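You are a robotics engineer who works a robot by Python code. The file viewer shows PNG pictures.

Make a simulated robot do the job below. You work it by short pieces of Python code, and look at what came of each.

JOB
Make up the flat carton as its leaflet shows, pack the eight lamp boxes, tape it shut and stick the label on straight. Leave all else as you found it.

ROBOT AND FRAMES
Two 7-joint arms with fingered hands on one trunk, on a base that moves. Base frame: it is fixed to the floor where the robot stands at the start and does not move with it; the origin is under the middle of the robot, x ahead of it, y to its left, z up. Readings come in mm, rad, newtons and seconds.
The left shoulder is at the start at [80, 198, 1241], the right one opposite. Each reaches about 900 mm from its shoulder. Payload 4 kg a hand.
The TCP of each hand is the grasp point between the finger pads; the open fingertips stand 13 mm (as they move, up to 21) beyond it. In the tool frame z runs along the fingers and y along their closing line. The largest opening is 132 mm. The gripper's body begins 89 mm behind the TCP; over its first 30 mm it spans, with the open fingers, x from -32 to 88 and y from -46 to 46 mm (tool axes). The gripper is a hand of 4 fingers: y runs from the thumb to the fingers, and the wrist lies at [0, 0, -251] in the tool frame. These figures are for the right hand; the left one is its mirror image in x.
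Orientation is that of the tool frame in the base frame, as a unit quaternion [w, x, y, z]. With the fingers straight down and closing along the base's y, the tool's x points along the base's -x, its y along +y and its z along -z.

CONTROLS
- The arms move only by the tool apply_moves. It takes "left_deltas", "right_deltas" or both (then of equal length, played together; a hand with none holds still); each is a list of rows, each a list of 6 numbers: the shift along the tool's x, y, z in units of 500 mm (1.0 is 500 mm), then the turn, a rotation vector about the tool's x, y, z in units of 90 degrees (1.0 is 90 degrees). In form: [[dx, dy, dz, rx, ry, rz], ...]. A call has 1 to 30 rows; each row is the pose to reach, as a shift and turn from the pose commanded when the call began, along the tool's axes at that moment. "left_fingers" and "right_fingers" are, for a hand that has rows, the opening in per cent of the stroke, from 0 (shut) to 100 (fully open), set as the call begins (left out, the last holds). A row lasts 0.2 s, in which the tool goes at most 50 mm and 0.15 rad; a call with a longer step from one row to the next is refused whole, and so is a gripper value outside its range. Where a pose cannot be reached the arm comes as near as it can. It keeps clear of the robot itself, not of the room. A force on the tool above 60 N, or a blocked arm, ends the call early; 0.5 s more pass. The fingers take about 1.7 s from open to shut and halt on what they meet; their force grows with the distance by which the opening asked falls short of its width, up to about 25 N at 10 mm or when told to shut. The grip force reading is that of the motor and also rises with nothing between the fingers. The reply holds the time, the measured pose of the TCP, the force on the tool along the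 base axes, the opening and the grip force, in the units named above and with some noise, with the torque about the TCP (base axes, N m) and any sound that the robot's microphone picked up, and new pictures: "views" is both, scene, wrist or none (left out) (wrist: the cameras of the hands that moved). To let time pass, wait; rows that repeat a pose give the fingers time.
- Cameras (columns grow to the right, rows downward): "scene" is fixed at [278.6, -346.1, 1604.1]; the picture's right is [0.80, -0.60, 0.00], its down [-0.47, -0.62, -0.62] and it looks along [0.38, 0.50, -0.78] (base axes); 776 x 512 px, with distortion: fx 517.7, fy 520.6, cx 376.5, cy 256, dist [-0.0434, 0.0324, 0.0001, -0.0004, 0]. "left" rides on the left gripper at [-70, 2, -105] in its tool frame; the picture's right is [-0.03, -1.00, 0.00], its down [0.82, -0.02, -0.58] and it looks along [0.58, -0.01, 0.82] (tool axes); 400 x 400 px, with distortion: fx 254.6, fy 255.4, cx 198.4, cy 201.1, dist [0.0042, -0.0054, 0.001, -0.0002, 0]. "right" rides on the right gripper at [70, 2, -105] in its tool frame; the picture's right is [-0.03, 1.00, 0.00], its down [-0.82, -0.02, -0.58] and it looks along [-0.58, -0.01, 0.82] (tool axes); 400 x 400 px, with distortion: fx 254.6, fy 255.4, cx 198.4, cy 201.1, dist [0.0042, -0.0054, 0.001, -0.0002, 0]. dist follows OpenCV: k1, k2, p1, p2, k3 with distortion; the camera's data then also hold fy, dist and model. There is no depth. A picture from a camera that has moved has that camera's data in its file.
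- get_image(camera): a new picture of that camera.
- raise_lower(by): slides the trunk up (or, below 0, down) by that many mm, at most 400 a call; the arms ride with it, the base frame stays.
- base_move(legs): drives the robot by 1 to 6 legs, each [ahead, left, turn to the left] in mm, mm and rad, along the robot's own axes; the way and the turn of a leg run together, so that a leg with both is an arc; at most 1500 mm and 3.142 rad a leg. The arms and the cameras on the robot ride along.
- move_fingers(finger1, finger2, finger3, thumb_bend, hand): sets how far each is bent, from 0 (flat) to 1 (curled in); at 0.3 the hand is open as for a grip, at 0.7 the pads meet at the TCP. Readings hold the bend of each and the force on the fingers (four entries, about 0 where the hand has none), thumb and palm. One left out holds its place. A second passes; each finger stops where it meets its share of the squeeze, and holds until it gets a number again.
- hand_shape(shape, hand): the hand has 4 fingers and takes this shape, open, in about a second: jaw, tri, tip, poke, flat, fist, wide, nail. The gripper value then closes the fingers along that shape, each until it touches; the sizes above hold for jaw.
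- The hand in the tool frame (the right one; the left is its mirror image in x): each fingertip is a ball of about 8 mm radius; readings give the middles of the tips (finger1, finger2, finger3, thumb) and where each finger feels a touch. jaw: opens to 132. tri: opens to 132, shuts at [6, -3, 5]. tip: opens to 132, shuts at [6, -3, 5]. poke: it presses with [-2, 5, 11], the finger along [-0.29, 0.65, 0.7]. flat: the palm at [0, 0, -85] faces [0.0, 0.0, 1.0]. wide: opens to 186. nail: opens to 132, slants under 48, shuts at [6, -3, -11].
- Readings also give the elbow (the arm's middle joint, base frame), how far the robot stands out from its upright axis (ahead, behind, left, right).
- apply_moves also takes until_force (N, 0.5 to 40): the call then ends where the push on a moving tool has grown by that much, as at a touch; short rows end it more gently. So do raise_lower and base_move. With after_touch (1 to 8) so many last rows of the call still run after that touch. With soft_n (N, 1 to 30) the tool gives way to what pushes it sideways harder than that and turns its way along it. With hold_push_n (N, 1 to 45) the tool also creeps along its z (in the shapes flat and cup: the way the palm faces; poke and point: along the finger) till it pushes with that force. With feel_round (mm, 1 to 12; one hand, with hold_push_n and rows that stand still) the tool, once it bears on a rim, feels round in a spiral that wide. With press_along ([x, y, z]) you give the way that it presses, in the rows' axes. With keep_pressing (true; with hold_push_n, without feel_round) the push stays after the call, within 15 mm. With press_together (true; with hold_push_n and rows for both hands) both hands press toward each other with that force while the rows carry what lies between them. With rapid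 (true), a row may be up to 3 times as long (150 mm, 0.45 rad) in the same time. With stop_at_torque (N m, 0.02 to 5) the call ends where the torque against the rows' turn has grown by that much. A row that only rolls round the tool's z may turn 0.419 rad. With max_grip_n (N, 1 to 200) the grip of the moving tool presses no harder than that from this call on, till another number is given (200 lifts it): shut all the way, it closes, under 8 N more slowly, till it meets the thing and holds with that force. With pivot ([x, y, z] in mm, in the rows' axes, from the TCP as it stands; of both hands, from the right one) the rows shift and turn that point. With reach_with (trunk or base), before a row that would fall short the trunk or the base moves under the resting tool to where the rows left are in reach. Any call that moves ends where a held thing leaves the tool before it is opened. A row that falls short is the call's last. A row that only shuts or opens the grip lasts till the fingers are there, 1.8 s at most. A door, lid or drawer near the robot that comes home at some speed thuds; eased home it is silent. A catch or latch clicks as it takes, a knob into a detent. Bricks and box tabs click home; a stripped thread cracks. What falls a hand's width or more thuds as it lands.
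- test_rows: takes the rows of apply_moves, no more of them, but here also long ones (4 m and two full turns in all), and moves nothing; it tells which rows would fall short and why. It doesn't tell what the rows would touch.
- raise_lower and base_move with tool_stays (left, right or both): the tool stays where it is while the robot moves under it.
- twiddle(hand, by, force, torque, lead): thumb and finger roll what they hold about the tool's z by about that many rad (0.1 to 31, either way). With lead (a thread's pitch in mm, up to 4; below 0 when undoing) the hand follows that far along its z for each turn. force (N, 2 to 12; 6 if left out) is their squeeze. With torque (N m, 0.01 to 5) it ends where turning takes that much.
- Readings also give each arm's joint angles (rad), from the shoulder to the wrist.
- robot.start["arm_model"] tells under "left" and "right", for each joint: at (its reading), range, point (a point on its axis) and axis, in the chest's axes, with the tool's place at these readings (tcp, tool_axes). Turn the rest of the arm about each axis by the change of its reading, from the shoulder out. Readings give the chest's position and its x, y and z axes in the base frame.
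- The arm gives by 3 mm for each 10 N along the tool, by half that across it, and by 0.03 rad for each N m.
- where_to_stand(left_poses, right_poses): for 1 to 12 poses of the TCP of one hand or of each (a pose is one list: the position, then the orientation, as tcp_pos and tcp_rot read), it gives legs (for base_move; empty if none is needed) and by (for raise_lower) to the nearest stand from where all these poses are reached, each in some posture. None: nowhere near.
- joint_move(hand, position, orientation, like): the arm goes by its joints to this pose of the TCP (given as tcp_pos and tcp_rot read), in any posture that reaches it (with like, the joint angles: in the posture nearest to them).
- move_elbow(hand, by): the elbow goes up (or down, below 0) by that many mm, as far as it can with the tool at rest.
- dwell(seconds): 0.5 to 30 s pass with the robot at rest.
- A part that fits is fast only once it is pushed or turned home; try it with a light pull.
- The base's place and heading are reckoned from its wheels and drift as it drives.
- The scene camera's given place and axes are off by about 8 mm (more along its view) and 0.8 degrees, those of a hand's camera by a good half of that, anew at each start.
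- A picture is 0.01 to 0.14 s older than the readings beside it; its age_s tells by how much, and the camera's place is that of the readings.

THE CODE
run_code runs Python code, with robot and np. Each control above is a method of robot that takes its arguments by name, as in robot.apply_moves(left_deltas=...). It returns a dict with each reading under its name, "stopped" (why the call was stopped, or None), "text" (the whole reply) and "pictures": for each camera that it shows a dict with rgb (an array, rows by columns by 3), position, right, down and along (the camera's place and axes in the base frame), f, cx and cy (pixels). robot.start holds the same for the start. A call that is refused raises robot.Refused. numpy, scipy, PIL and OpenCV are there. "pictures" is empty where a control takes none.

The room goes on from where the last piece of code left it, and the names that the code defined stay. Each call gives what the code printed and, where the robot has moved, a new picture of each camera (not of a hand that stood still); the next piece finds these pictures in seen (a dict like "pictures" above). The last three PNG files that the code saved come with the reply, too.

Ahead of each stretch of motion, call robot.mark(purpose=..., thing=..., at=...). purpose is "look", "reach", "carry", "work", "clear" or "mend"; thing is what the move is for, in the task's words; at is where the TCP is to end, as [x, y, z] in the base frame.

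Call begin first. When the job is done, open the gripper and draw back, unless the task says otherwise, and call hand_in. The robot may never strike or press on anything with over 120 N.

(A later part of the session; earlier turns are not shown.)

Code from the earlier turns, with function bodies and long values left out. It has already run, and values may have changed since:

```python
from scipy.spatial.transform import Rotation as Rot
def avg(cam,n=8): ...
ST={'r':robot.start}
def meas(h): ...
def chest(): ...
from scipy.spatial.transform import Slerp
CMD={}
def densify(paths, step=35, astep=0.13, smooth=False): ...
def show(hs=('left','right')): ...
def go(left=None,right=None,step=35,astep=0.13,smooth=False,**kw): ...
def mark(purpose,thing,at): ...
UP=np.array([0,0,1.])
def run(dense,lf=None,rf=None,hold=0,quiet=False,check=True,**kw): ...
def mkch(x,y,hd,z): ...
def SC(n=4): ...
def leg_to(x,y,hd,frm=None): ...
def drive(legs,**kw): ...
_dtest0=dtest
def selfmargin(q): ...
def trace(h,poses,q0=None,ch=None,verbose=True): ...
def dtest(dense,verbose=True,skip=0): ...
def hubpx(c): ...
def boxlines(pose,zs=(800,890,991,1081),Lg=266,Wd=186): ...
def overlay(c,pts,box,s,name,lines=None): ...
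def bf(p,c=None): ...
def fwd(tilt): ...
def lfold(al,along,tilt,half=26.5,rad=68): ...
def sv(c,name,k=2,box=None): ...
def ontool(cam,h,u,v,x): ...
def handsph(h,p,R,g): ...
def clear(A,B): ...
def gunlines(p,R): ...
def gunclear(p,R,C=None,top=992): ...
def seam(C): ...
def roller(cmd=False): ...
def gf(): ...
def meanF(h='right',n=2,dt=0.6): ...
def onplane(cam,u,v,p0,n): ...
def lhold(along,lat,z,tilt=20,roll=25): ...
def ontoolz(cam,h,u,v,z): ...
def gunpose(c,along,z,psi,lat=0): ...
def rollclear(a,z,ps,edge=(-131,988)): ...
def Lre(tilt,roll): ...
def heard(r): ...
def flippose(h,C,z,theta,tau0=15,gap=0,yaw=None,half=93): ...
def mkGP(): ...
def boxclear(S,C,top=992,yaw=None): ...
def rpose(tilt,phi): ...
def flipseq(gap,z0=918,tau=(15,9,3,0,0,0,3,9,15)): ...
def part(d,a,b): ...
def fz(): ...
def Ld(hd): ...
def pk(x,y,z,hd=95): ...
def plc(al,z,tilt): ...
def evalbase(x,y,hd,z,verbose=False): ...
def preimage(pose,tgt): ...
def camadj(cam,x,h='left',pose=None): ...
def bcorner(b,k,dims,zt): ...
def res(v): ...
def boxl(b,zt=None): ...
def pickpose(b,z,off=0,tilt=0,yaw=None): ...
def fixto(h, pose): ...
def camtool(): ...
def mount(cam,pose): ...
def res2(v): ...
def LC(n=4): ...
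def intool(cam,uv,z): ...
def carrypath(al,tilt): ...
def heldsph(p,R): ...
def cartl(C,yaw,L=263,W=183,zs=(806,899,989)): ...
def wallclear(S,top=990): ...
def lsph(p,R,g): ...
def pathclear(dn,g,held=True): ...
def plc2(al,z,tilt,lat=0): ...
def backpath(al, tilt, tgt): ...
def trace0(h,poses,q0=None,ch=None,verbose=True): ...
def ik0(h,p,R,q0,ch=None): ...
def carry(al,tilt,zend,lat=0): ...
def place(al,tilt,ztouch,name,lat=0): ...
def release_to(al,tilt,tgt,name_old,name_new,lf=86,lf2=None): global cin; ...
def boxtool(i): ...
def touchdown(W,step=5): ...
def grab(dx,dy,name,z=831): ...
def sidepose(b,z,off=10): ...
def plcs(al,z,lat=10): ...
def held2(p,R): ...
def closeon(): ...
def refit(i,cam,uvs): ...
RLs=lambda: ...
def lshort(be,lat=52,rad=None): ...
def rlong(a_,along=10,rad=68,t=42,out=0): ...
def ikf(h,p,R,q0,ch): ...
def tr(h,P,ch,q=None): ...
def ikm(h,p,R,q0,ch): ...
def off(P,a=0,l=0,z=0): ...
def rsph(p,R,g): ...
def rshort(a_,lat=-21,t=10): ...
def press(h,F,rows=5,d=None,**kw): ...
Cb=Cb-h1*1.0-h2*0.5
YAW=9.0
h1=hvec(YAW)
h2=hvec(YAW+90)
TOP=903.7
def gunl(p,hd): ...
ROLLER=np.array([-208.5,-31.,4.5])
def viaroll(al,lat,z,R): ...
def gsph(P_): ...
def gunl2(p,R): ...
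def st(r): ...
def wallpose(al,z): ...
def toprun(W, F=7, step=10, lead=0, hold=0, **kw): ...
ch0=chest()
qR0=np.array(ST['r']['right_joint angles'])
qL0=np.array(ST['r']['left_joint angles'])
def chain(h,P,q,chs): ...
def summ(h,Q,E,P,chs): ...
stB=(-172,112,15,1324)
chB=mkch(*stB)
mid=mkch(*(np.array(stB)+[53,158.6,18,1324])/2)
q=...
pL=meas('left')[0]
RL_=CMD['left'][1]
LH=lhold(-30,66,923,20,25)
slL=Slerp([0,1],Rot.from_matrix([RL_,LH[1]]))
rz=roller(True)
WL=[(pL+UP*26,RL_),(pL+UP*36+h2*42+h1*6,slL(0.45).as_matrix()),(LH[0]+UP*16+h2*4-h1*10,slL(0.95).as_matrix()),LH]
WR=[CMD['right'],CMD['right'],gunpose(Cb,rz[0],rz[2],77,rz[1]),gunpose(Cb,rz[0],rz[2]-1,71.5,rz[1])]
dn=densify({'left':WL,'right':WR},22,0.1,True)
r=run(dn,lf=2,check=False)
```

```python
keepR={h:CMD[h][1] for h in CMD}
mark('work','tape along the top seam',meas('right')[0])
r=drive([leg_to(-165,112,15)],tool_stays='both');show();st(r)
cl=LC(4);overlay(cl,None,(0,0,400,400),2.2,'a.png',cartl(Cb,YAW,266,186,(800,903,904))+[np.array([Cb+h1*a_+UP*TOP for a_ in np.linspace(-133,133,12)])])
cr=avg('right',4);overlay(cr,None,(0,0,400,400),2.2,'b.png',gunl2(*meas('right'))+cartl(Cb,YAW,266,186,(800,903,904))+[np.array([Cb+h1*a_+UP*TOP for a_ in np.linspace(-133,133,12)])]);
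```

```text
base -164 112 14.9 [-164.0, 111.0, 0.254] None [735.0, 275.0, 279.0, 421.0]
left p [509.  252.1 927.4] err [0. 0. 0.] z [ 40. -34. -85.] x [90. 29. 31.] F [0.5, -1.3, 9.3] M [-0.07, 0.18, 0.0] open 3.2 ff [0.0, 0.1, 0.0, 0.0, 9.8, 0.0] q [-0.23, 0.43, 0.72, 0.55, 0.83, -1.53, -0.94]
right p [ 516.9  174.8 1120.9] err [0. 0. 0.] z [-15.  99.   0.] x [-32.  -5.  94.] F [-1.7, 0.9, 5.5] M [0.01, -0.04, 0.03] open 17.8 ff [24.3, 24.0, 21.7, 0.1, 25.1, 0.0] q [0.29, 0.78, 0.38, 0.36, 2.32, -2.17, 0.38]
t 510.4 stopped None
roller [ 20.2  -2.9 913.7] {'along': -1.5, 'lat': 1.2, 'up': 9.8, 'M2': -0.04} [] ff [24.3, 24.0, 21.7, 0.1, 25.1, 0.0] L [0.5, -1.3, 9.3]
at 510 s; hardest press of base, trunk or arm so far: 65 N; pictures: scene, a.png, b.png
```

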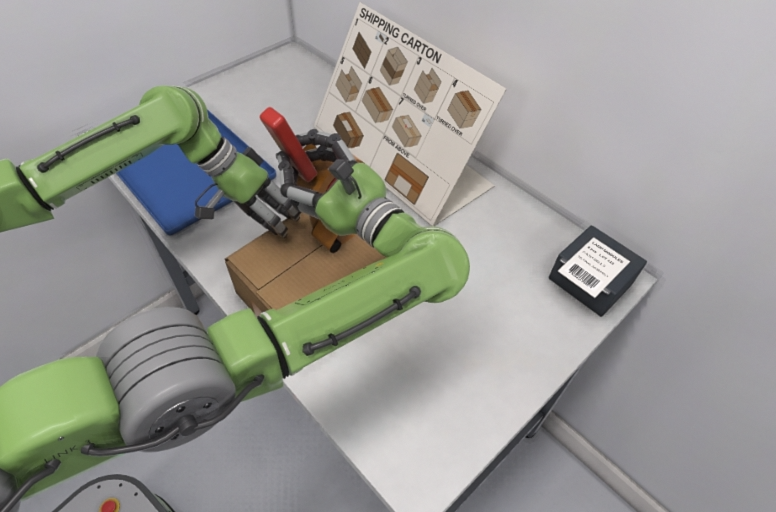

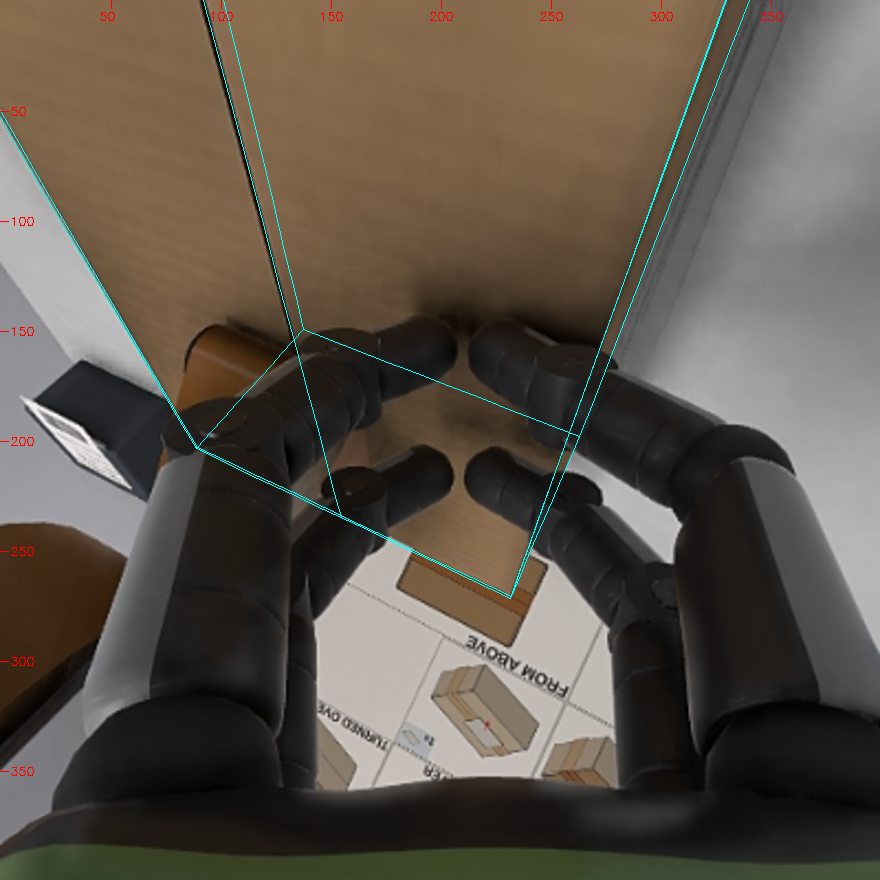

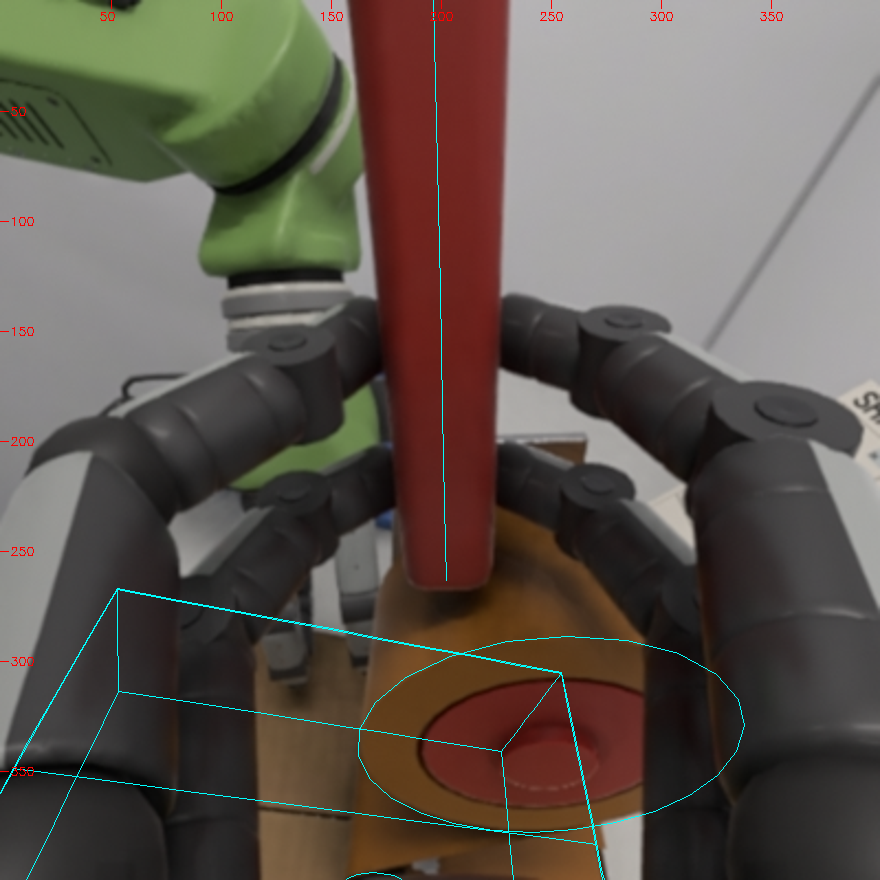

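```python
for h in CMD: CMD[h]=(meas(h)[0],keepR[h])
mark('work','steady the carton',meas('left')[0])
r=press('left',20,4,keep_pressing=True)
mark('work','tape along the top seam',gunpose(Cb,-119,914,58)[0])
r=toprun([(-40,66,-1.5),(-119,58,-1.5)],step=11,hold=1,check=False) if _dtest0(densify({'right':[gunpose(Cb,-119,914,58)]})) else None
show()
cs=SC(4);overlay(cs,None,(180,120,440,380),3.8,'c.png');
cr=avg('right',4);overlay(cr,None,(0,0,400,400),2.2,'b.png',gunl2(*meas('right'))+cartl(Cb,YAW,266,186,(800,903,904)));
```

```text
left p [509.9 255.4 925.6] err [0. 0. 0.] z [ 41. -34. -85.] x [90. 29. 31.] F [-6.0, 4.2, 16.8] M [0.01, 0.43, -0.08] open 2.6 ff [0.0, 0.0, 0.1, 0.0, 16.8, 0.0] q [-0.23, 0.45, 0.71, 0.54, 0.83, -1.52, -0.96]
right p [ 515.8  175.8 1121.7] err [-1.1  1.   0.8] z [-15.  99.  -0.] x [-32.  -5.  95.] F [0.4, -0.2, -2.0] M [-0.06, 0.02, -0.03] open 17.8 ff [24.4, 22.9, 23.2, 0.0, 24.6, 0.0] q [0.29, 0.79, 0.38, 0.36, 2.32, -2.17, 0.38]
t 511.5 stopped None
>> heard: rip, rip, rip
roller [-112.6   -1.2  908.7] {'along': -0.3, 'lat': -0.1, 'up': 6.8, 'M2': -0.5} ['heard: rip, rip, rip'] ff [21.6, 27.1, 19.1, 0.0, 27.4, 0.0] L [-4.0, 2.6, 21.4]
left p [511.4 254.2 927.5] err [ 1.5 -1.2  1.9] z [ 41. -35. -84.] x [90. 29. 31.] F [-4.0, 2.6, 21.4] M [0.01, 0.44, -0.06] open 2.6 ff [0.0, 0.0, 0.0, 0.0, 21.2, 0.0] q [-0.23, 0.46, 0.7, 0.53, 0.83, -1.51, -0.96]
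right p [ 334.3  148.5 1099. ] err [0. 0. 0.] z [-15.  99.  -0.] x [-55.  -8.  83.] F [-0.3, -0.1, 2.5] M [0.02, -0.5, -0.01] open 18.3 ff [21.6, 27.1, 19.1, 0.0, 27.4, 0.0] q [0.36, -0.2, 0.94, 1.07, 2.46, -2.28, 0.49]
t 515.6 stopped None
at 516 s; hardest press of base, trunk or arm so far: 65 N; pictures: scene, right, c.png, b.png
```

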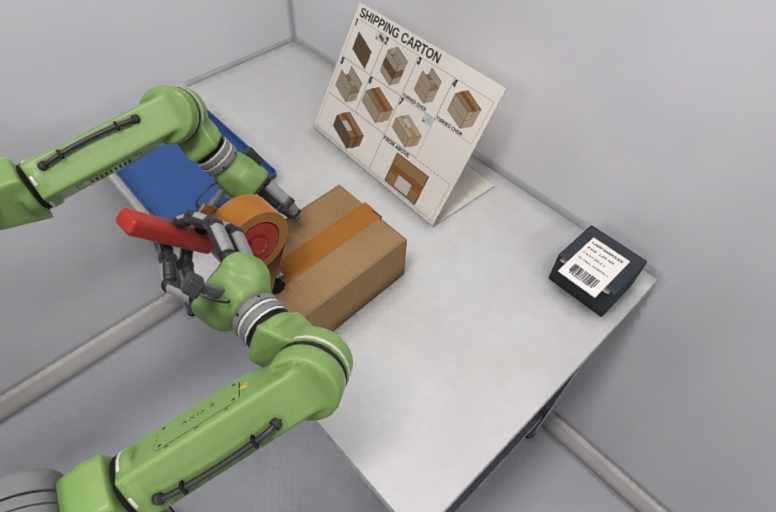

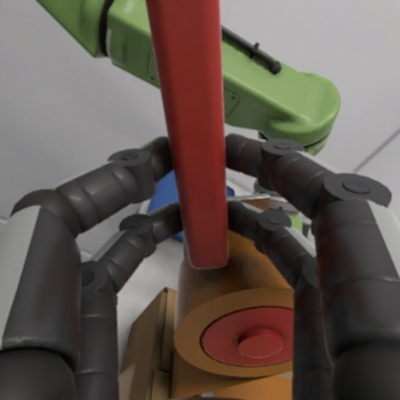

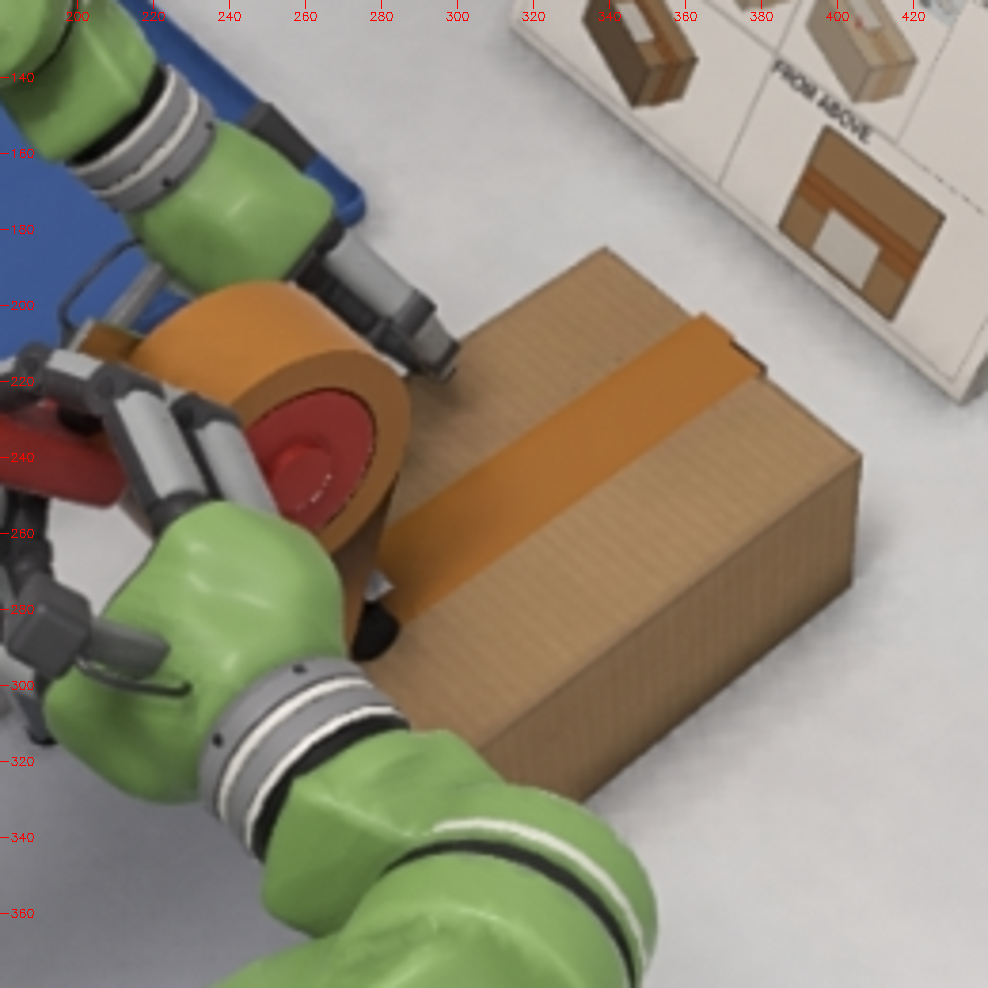

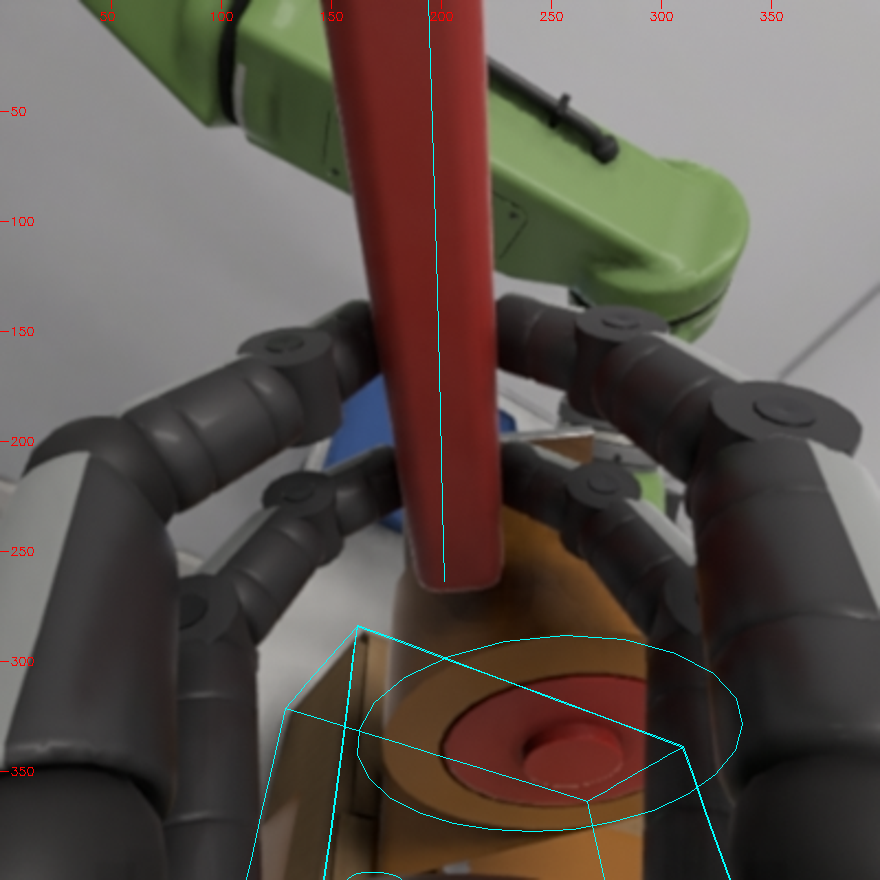

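```python
CMD['right']=(meas('right')[0],CMD['right'][1]);a0=roller(True)[0];print(roller(True))
r=toprun([(a0-20,58,-1.5)],step=8,hold=1,check=False)
rz=roller(True);print(rz)
W=[gunpose(Cb,rz[0]+2,922,57,-1),gunpose(Cb,-143,930,50,-1),gunpose(Cb,-160,915,38,-1),gunpose(Cb,-160,890,25,-1)]
dn=densify({'right':W},16,0.07,True)
for P_ in dn['right']: print(np.round(bf(P_[0]+P_[1]@ROLLER,Cb)),gunclear(*P_,top=904))
print(_dtest0(dn));tr('right',dn['right'][::2]+[gunpose(Cb,-128,890,23),gunpose(Cb,-128,850,23)],chest())
```

```text
[-119.1   -0.1  905.8]
>> heard: rip
roller [-132.5   -2.3  908.7] {'along': -0.4, 'lat': -0.0, 'up': 8.3, 'M2': -0.5} ['heard: rip'] ff [21.6, 27.0, 18.7, 0.0, 27.5, 0.1] L [-4.4, 2.5, 20.6]
[-139.    -1.2  905.8]
[-137.   -1.  922.] (7, 111, 390)
[-137.   -1.  927.] (12, 115, 392)
[-143.   -1.  930.] (17, 119, 399)
[-148.   -1.  930.] (18, 119, 403)
[-153.   -1.  927.] (18, 116, 406)
[-157.   -1.  922.] (18, 111, 407)
[-159.   -1.  917.] (17, 106, 407)
[-161.   -1.  913.] (17, 102, 406)
[-161.   -1.  908.] (16, 97, 404)
[-161.   -1.  902.] (16, 92, 402)
[-161.   -1.  897.] (16, 86, 399)
[-160.   -1.  890.] (14, 79, 395)
True
right [-225.   -5. 1114.] q [  37  -27   99  114  250 -231   57] e 0 m 0.31 elb [  52.  -70. 1062.] wr [ 353. -104. 1114.]
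right [-254.   -5. 1109.] q [  39  -38  100  125  253 -234   48] e 0 m 0.21 elb [  24.  -68. 1054.] wr [ 324. -109. 1109.]
right [-280.   -5. 1095.] q [  42  -47   98  132  256 -239   39] e 0 m 0.12 elb [  -2.  -66. 1048.] wr [ 298. -113. 1095.]
right [-302.   -5. 1072.] q [  44  -53   95  137  258 -243   27] e 0 m 0.05 elb [ -24.  -63. 1043.] wr [ 277. -116. 1072.]
right [-318.   -5. 1049.] q [  45  -57   91  138  259 -248   14] e 0 m 0.01 elb [ -41.  -60. 1038.] wr [ 260. -119. 1049.]
right [-331.   -5. 1021.] q [  47  -58   85  138  259 -251   -1] e 0 m -0.00 elb [ -53.  -57. 1034.] wr [ 248. -121. 1021.]
right [-308.   -5. 1000.] q [  44  -47   78  129  253 -246  -19] e 0 m 0.11 elb [ -31.  -62. 1028.] wr [ 270. -116. 1000.]
right [-308.   -5.  960.] q [  44  -41   70  120  249 -245  -31] e 0 m 0.17 elb [ -26.  -62. 1021.] wr [ 270. -116.  960.]
at 517 s; hardest press of base, trunk or arm so far: 65 N; pictures: scene, right
```

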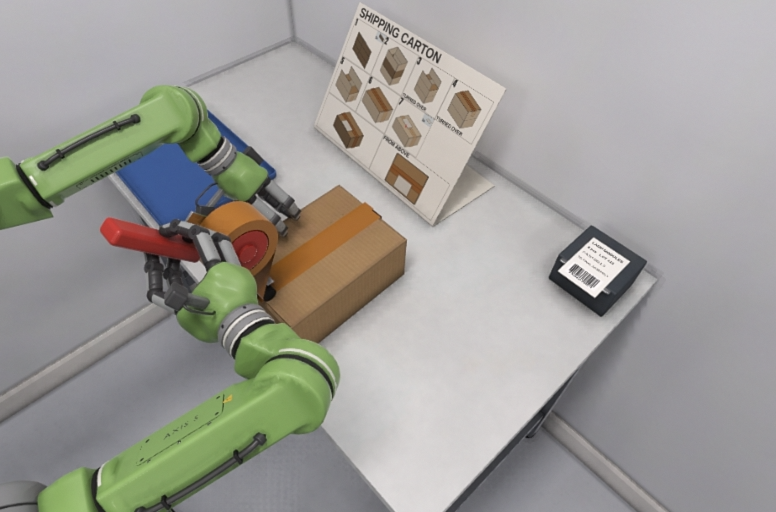

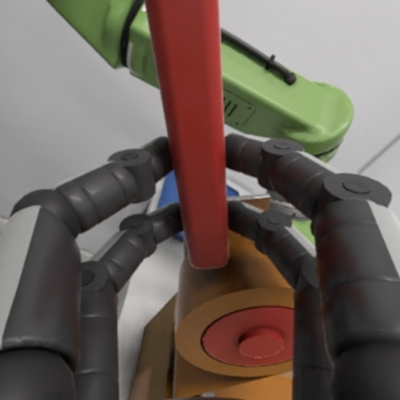

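```python
keepR={h:CMD[h][1] for h in CMD};cmdR=CMD['right']
r=drive([leg_to(-216,104,15)],tool_stays='both');show();st(r)
print(Rot.from_matrix(meas('right')[1].T@keepR['right']).as_rotvec(),Rot.from_matrix(meas('left')[1].T@keepR['left']).as_rotvec())
cl=LC(4);overlay(cl,None,(0,0,400,400),2.2,'a.png',cartl(Cb,YAW,266,186,(800,903,904))+[np.array([Cb+h1*a_+UP*TOP for a_ in np.linspace(-133,133,12)])])
cr=avg('right',4);overlay(cr,None,(0,0,400,400),2.2,'b.png',gunl2(*meas('right'))+cartl(Cb,YAW,266,186,(800,903,904)));
```

```text
base -216 105 15.0 [-213.4, 104.7, 0.261] None [771.0, 275.0, 279.0, 406.0]
left p [511.3 256.5 926.1] err [0. 0. 0.] z [ 41. -35. -85.] x [90. 30. 31.] F [-4.9, 1.9, 19.5] M [-0.06, 0.46, -0.03] open 2.4 ff [0.1, 0.0, 0.0, 0.0, 20.0, 0.0] q [-0.22, 0.84, 0.35, 0.34, 0.79, -1.34, -1.1]
right p [ 314.6  144.  1099.2] err [0. 0. 0.] z [-15.  99.  -0.] x [-55.  -8.  83.] F [-0.1, 0.9, 5.1] M [0.09, -0.46, 0.04] open 18.3 ff [21.9, 26.7, 18.9, 0.0, 27.3, 0.0] q [0.35, -0.07, 0.88, 0.97, 2.44, -2.27, 0.46]
t 518.7 stopped None
roller [-133.4   -2.1  908.6] {'along': 0.0, 'lat': 0.9, 'up': 9.4, 'M2': -0.47} [] ff [21.9, 26.7, 18.9, 0.0, 27.3, 0.0] L [-4.9, 1.9, 19.5]
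[0. 0. 0.] [ 0. -0.  0.]
at 519 s; hardest press of base, trunk or arm so far: 65 N; pictures: scene, a.png, b.png
```

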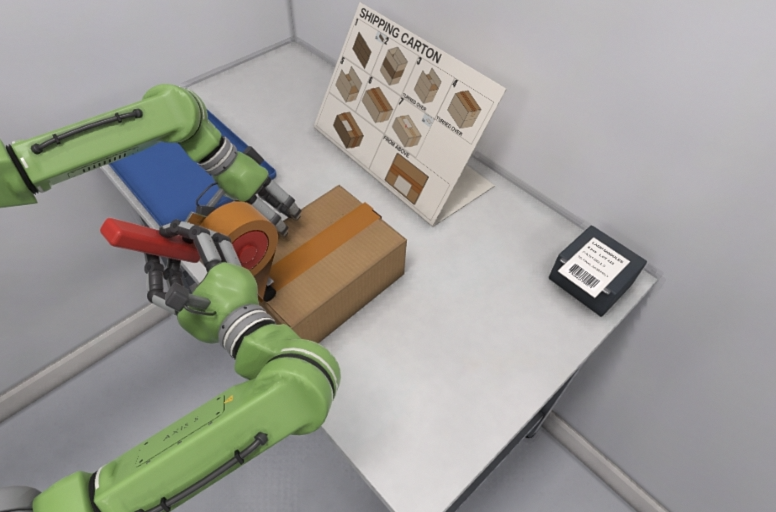

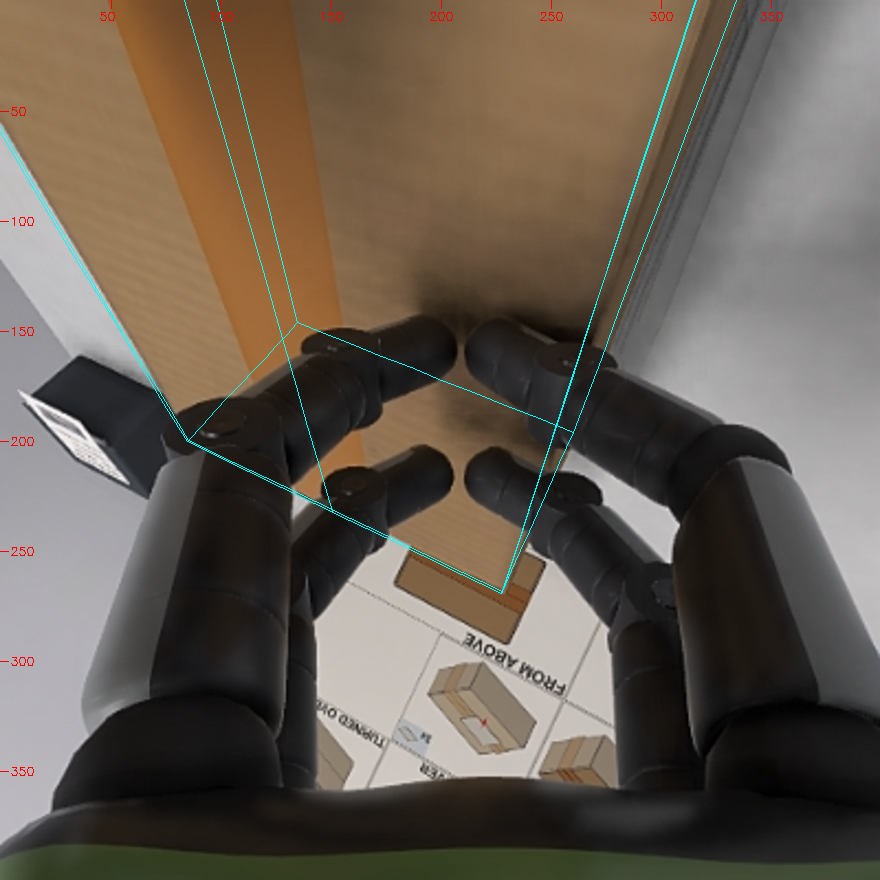

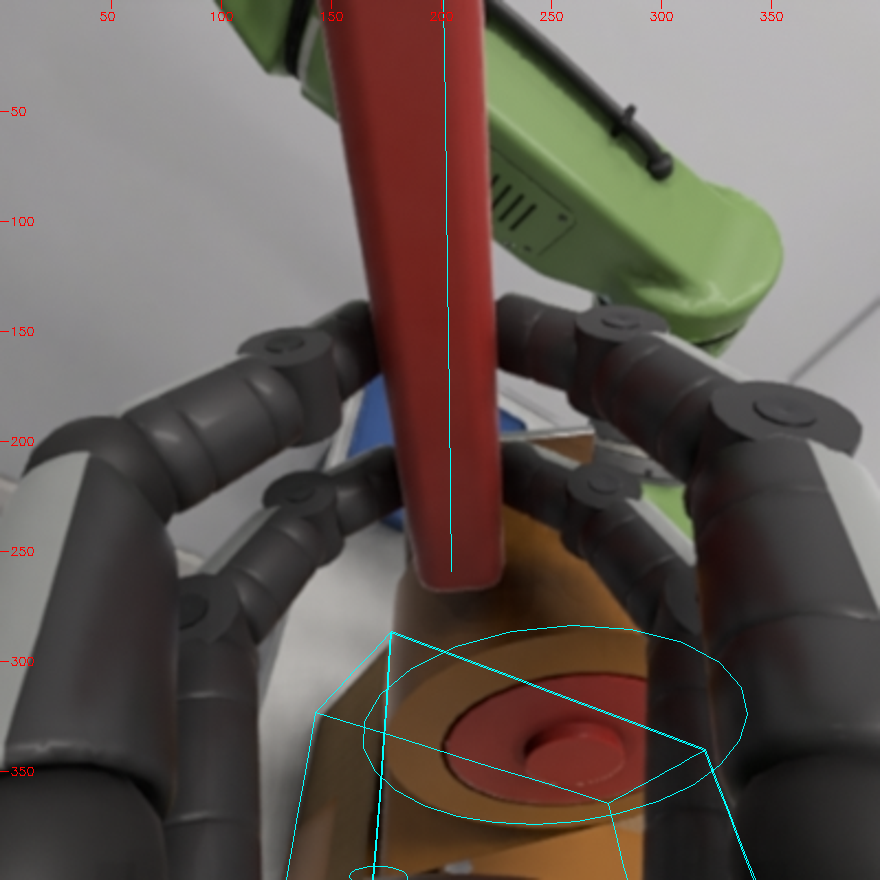

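```python
CMD['right']=(meas('right')[0],cmdR[1]);CMD['left']=(meas('left')[0],keepR['left'])
rz=roller(True)
W=[gunpose(Cb,rz[0]+2,922,57,-1),gunpose(Cb,-143,930,50,-1),gunpose(Cb,-160,915,38,-1),gunpose(Cb,-158,893,26,-1),gunpose(Cb,-146,888,23,-1)]
dn=densify({'right':W},16,0.07,True)
Q,E=chain('right',dn['right'],np.array(ST['r']['right_joint angles']),[chest()]*len(dn['right']));print(np.round([selfmargin(x) for x in Q],2))
assert _dtest0(dn) and min(selfmargin(x) for x in Q)>0.1
mark('work','tape down the near wall',gunpose(Cb,-130,850,23)[0])
r=run(dn,check=False,quiet=True);st(r);print(r['right_joint angles'])
if r['ok'] and abs(gf()['along'])<4:
    r=go(right=[gunpose(Cb,-131,886,23,-1)],step=5,hold=1,check=False,quiet=True);st(r)
cr=avg('right',4);overlay(cr,None,(0,0,400,400),2.2,'b.png',gunl2(*meas('right'))+cartl(Cb,YAW,266,186,(800,903,904)));
cs=SC(4);overlay(cs,None,(140,140,400,400),3.8,'c.png');
```

```text
[0.5 0.5 0.4 0.3 0.3 0.3 0.2 0.2 0.2 0.2 0.2 0.2]
roller [-138.1   -2.1  888.9] {'along': -2.1, 'lat': -0.2, 'up': 0.6, 'M2': 0.48} [] ff [25.9, 19.7, 26.4, 0.0, 23.2, 0.0] L [-6.5, 1.1, 21.7]
[0.415, -0.339, 0.735, 1.192, 2.487, -2.398, -0.267]
>> heard: rip
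roller [-124.3   -2.5  884.3] {'along': -7.6, 'lat': -0.1, 'up': 3.2, 'M2': 1.01} ['heard: rip'] ff [28.6, 18.5, 29.8, 0.0, 22.8, 0.1] L [0.6, 0.0, 18.0]
at 524 s; hardest press of base, trunk or arm so far: 65 N; pictures: scene, right, b.png, c.png
```

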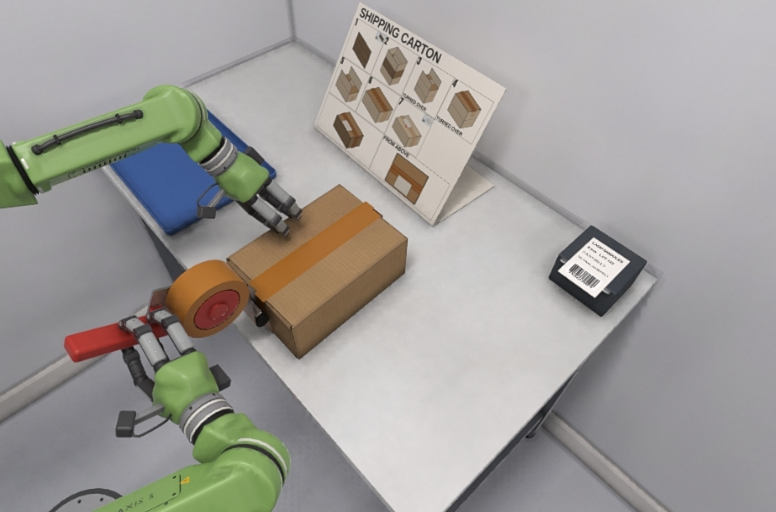

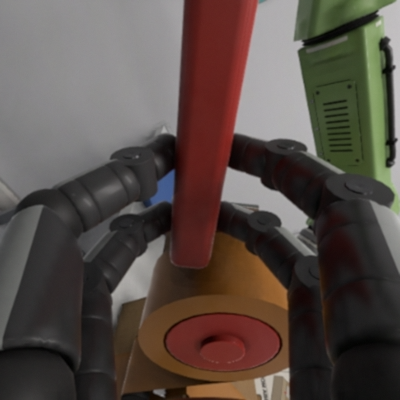

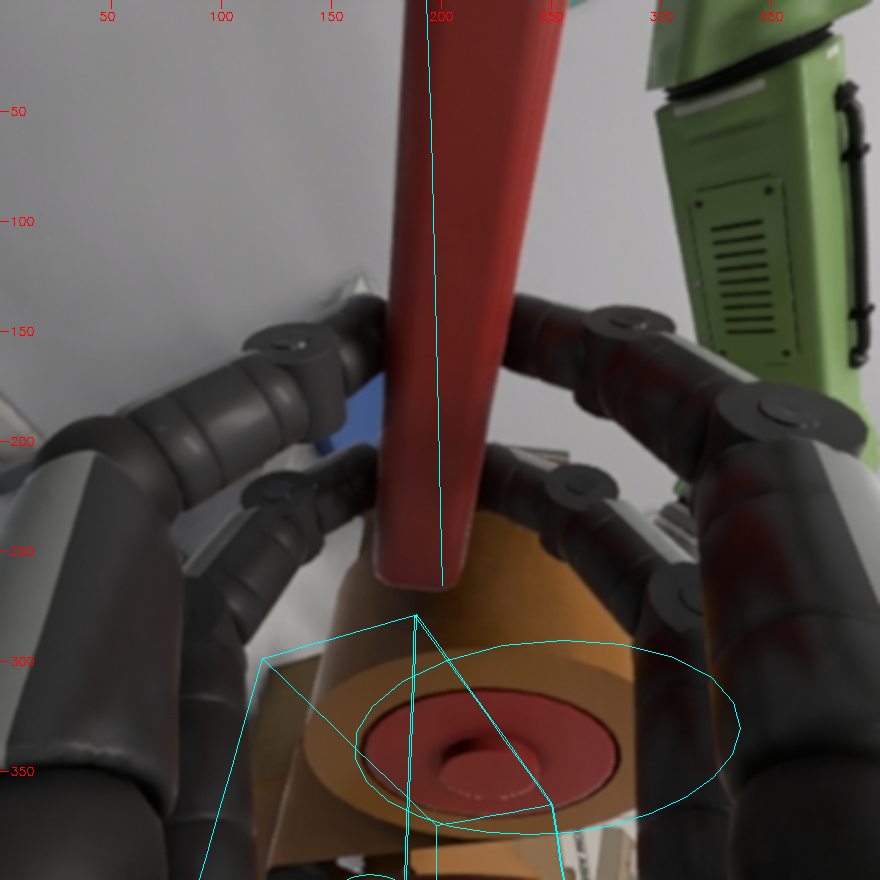

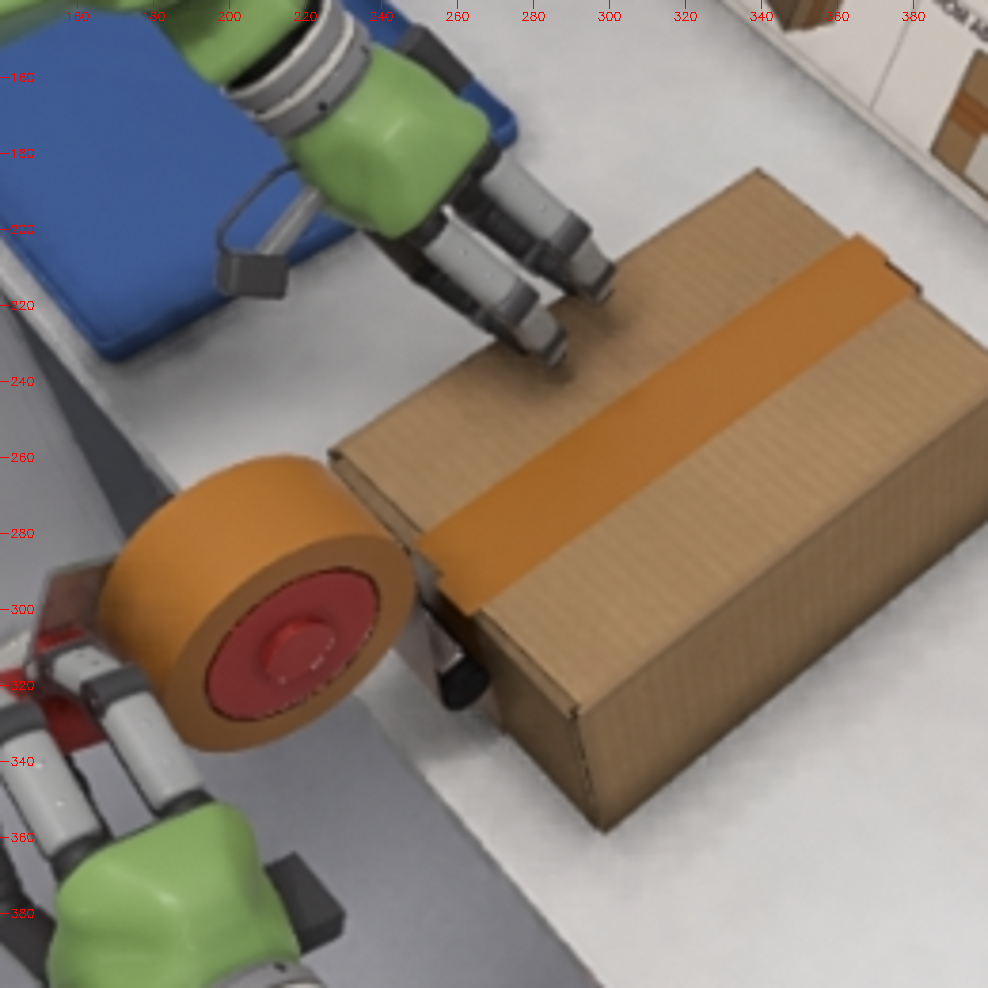

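```python
r=go(right=[gunpose(Cb,-132,914,23,-0.5)],step=7,hold=2,check=False,quiet=True);st(r)
cr=avg('right',4);overlay(cr,None,(0,0,400,400),2.2,'b.png',gunl2(*meas('right'))+cartl(Cb,YAW,266,186,(800,903,904)));
cs=SC(4);overlay(cs,None,(200,240,330,370),7.5,'c.png');
```

```text
roller [-125.4   -2.   912. ] {'along': -3.2, 'lat': 0.4, 'up': -1.2, 'M2': 0.88} [] ff [28.1, 18.4, 28.3, 0.0, 24.1, 0.1] L [-0.5, 1.6, 18.5]
at 526 s; hardest press of base, trunk or arm so far: 65 N; pictures: scene, right, b.png, c.png
```

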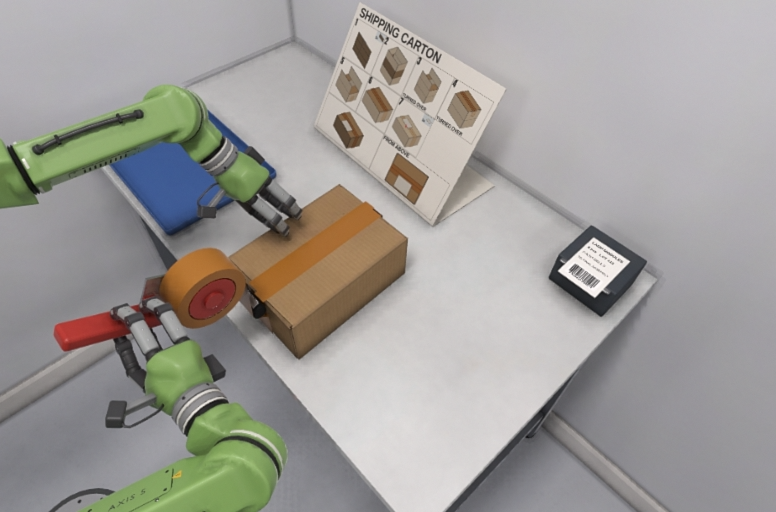

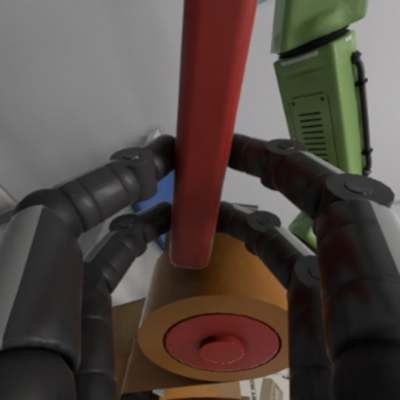

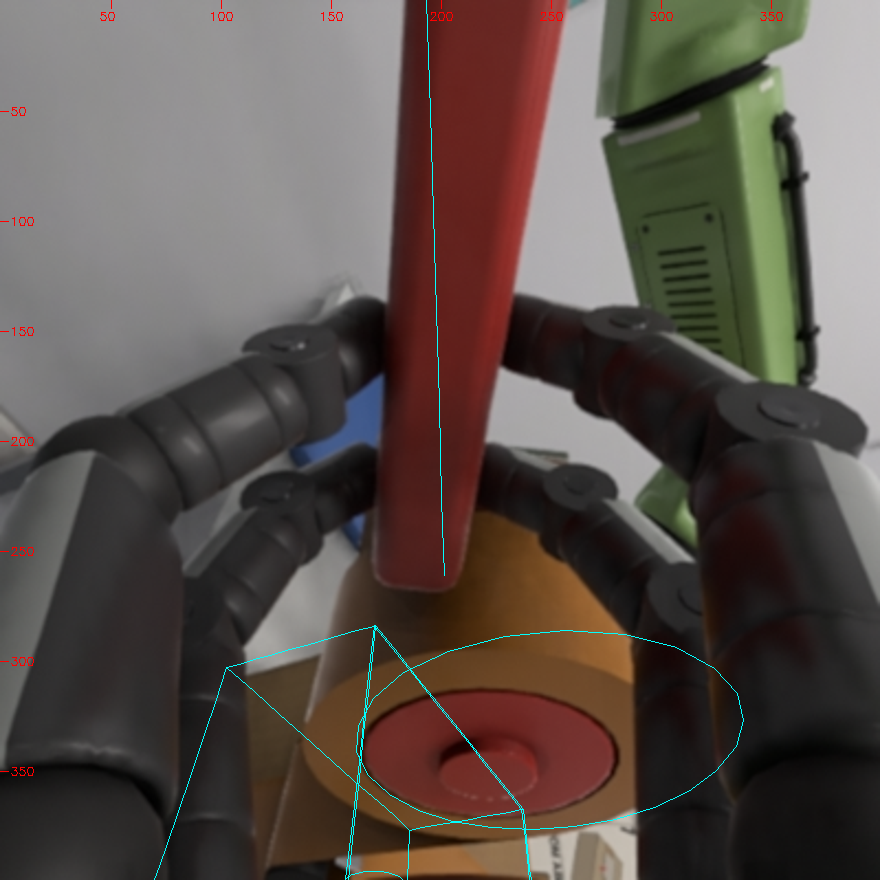

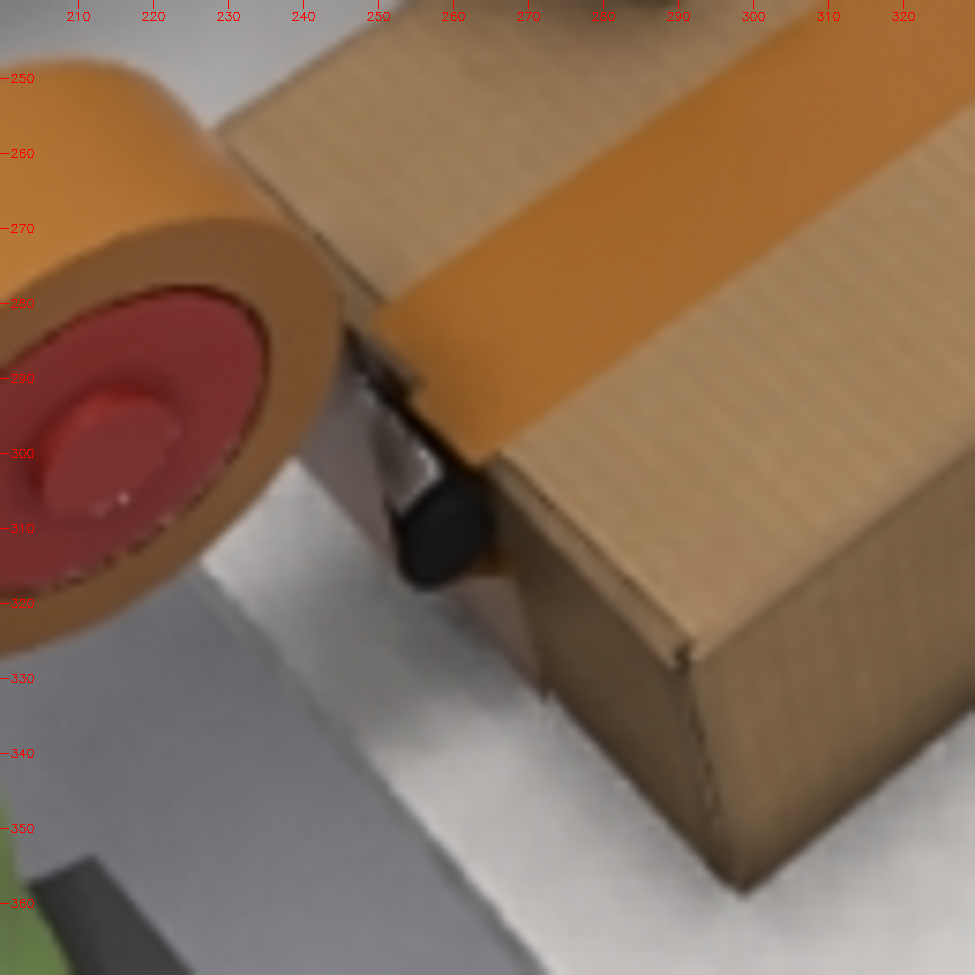

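```python
r=go(right=[gunpose(Cb,-126,912,23,-0.5)],step=3,hold=2,check=False,quiet=True);st(r)
cs=SC(4);overlay(cs,None,(200,240,330,370),7.5,'c.png');
```

```text
>> heard: rip
roller [-121.4   -0.2  909.7] {'along': -8.8, 'lat': -0.2, 'up': 1.7, 'M2': 1.2} ['heard: rip'] ff [29.4, 17.7, 30.6, 0.0, 22.8, 0.0] L [0.4, 1.5, 20.1]
at 527 s; hardest press of base, trunk or arm so far: 65 N; pictures: scene, right, c.png
```

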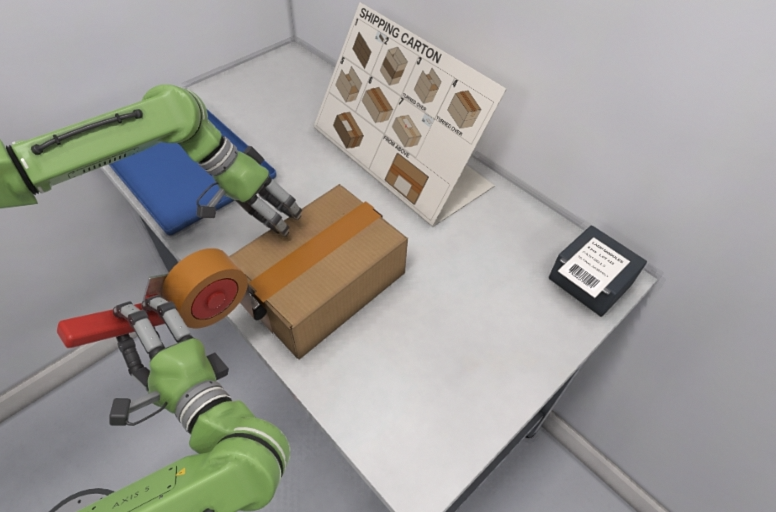

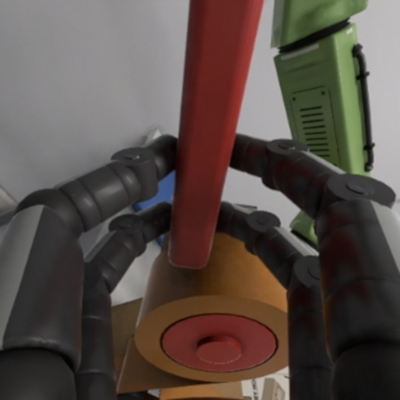

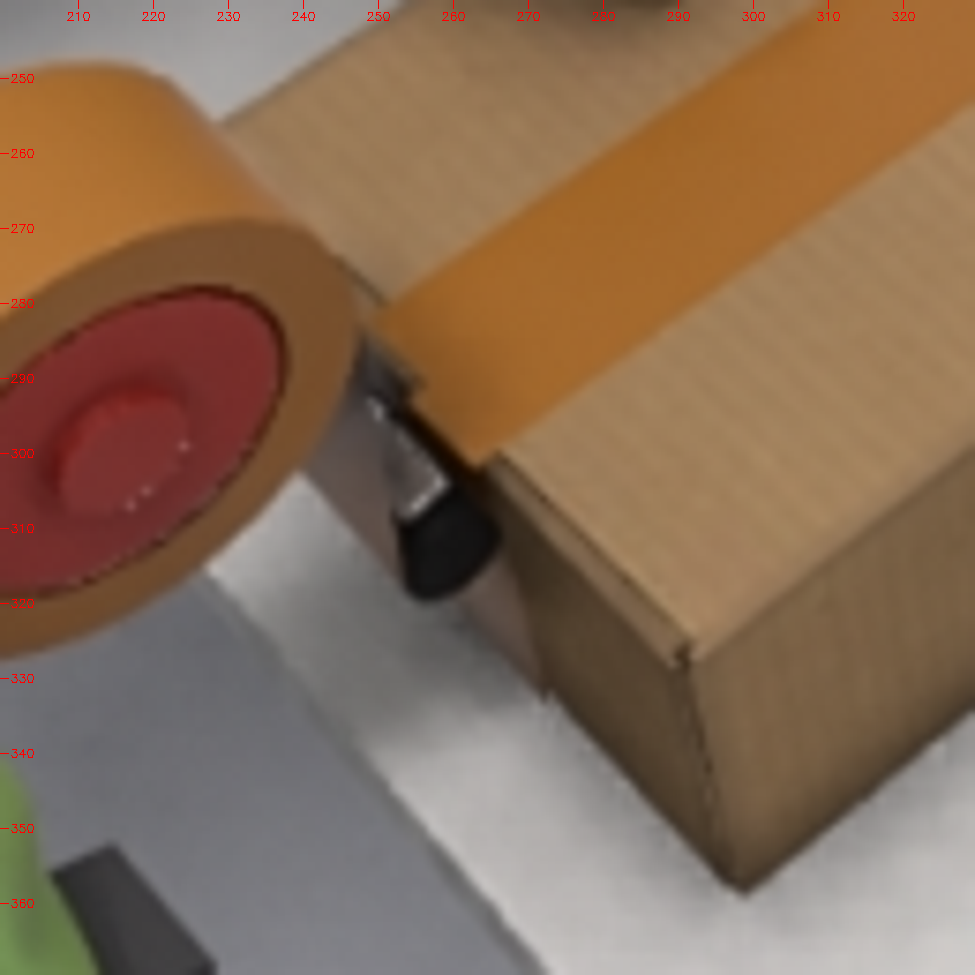

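```python
r=go(right=[gunpose(Cb,-128,880,23,-0.5)],step=7,hold=1,check=False,quiet=True);st(r);show()
cs=SC(4);overlay(cs,None,(200,240,330,370),7.5,'c.png');
```

```text
>> heard: rip, snap, rip
roller [-121.5   -1.7  878.1] {'along': -6.8, 'lat': 0.1, 'up': 1.6, 'M2': 1.06} ['heard: rip, snap, rip'] ff [28.6, 18.3, 29.7, 0.0, 22.9, 0.0] L [1.1, 2.0, 20.1]
left p [513.1 256.1 926.8] err [ 1.8 -0.4  0.7] z [ 42. -35. -84.] x [90. 30. 32.] F [1.1, 2.0, 20.1] M [-0.03, 0.32, 0.01] open 3.1 ff [0.0, 0.0, 0.1, 0.0, 20.3, 0.0] q [-0.22, 0.84, 0.35, 0.34, 0.79, -1.33, -1.1]
right p [236.5 132.2 986.2] err [ 5.4  0.5 -3.8] z [-15.  99.  -0.] x [-91. -14.  38.] F [-6.7, -1.0, -2.7] M [-0.13, 1.05, 0.01] open 16.9 ff [28.6, 18.3, 29.7, 0.0, 22.9, 0.0] q [0.4, -0.27, 0.7, 1.13, 2.46, -2.37, -0.3]
t 528.9 stopped None
at 529 s; hardest press of base, trunk or arm so far: 65 N; pictures: scene, right, c.png
```

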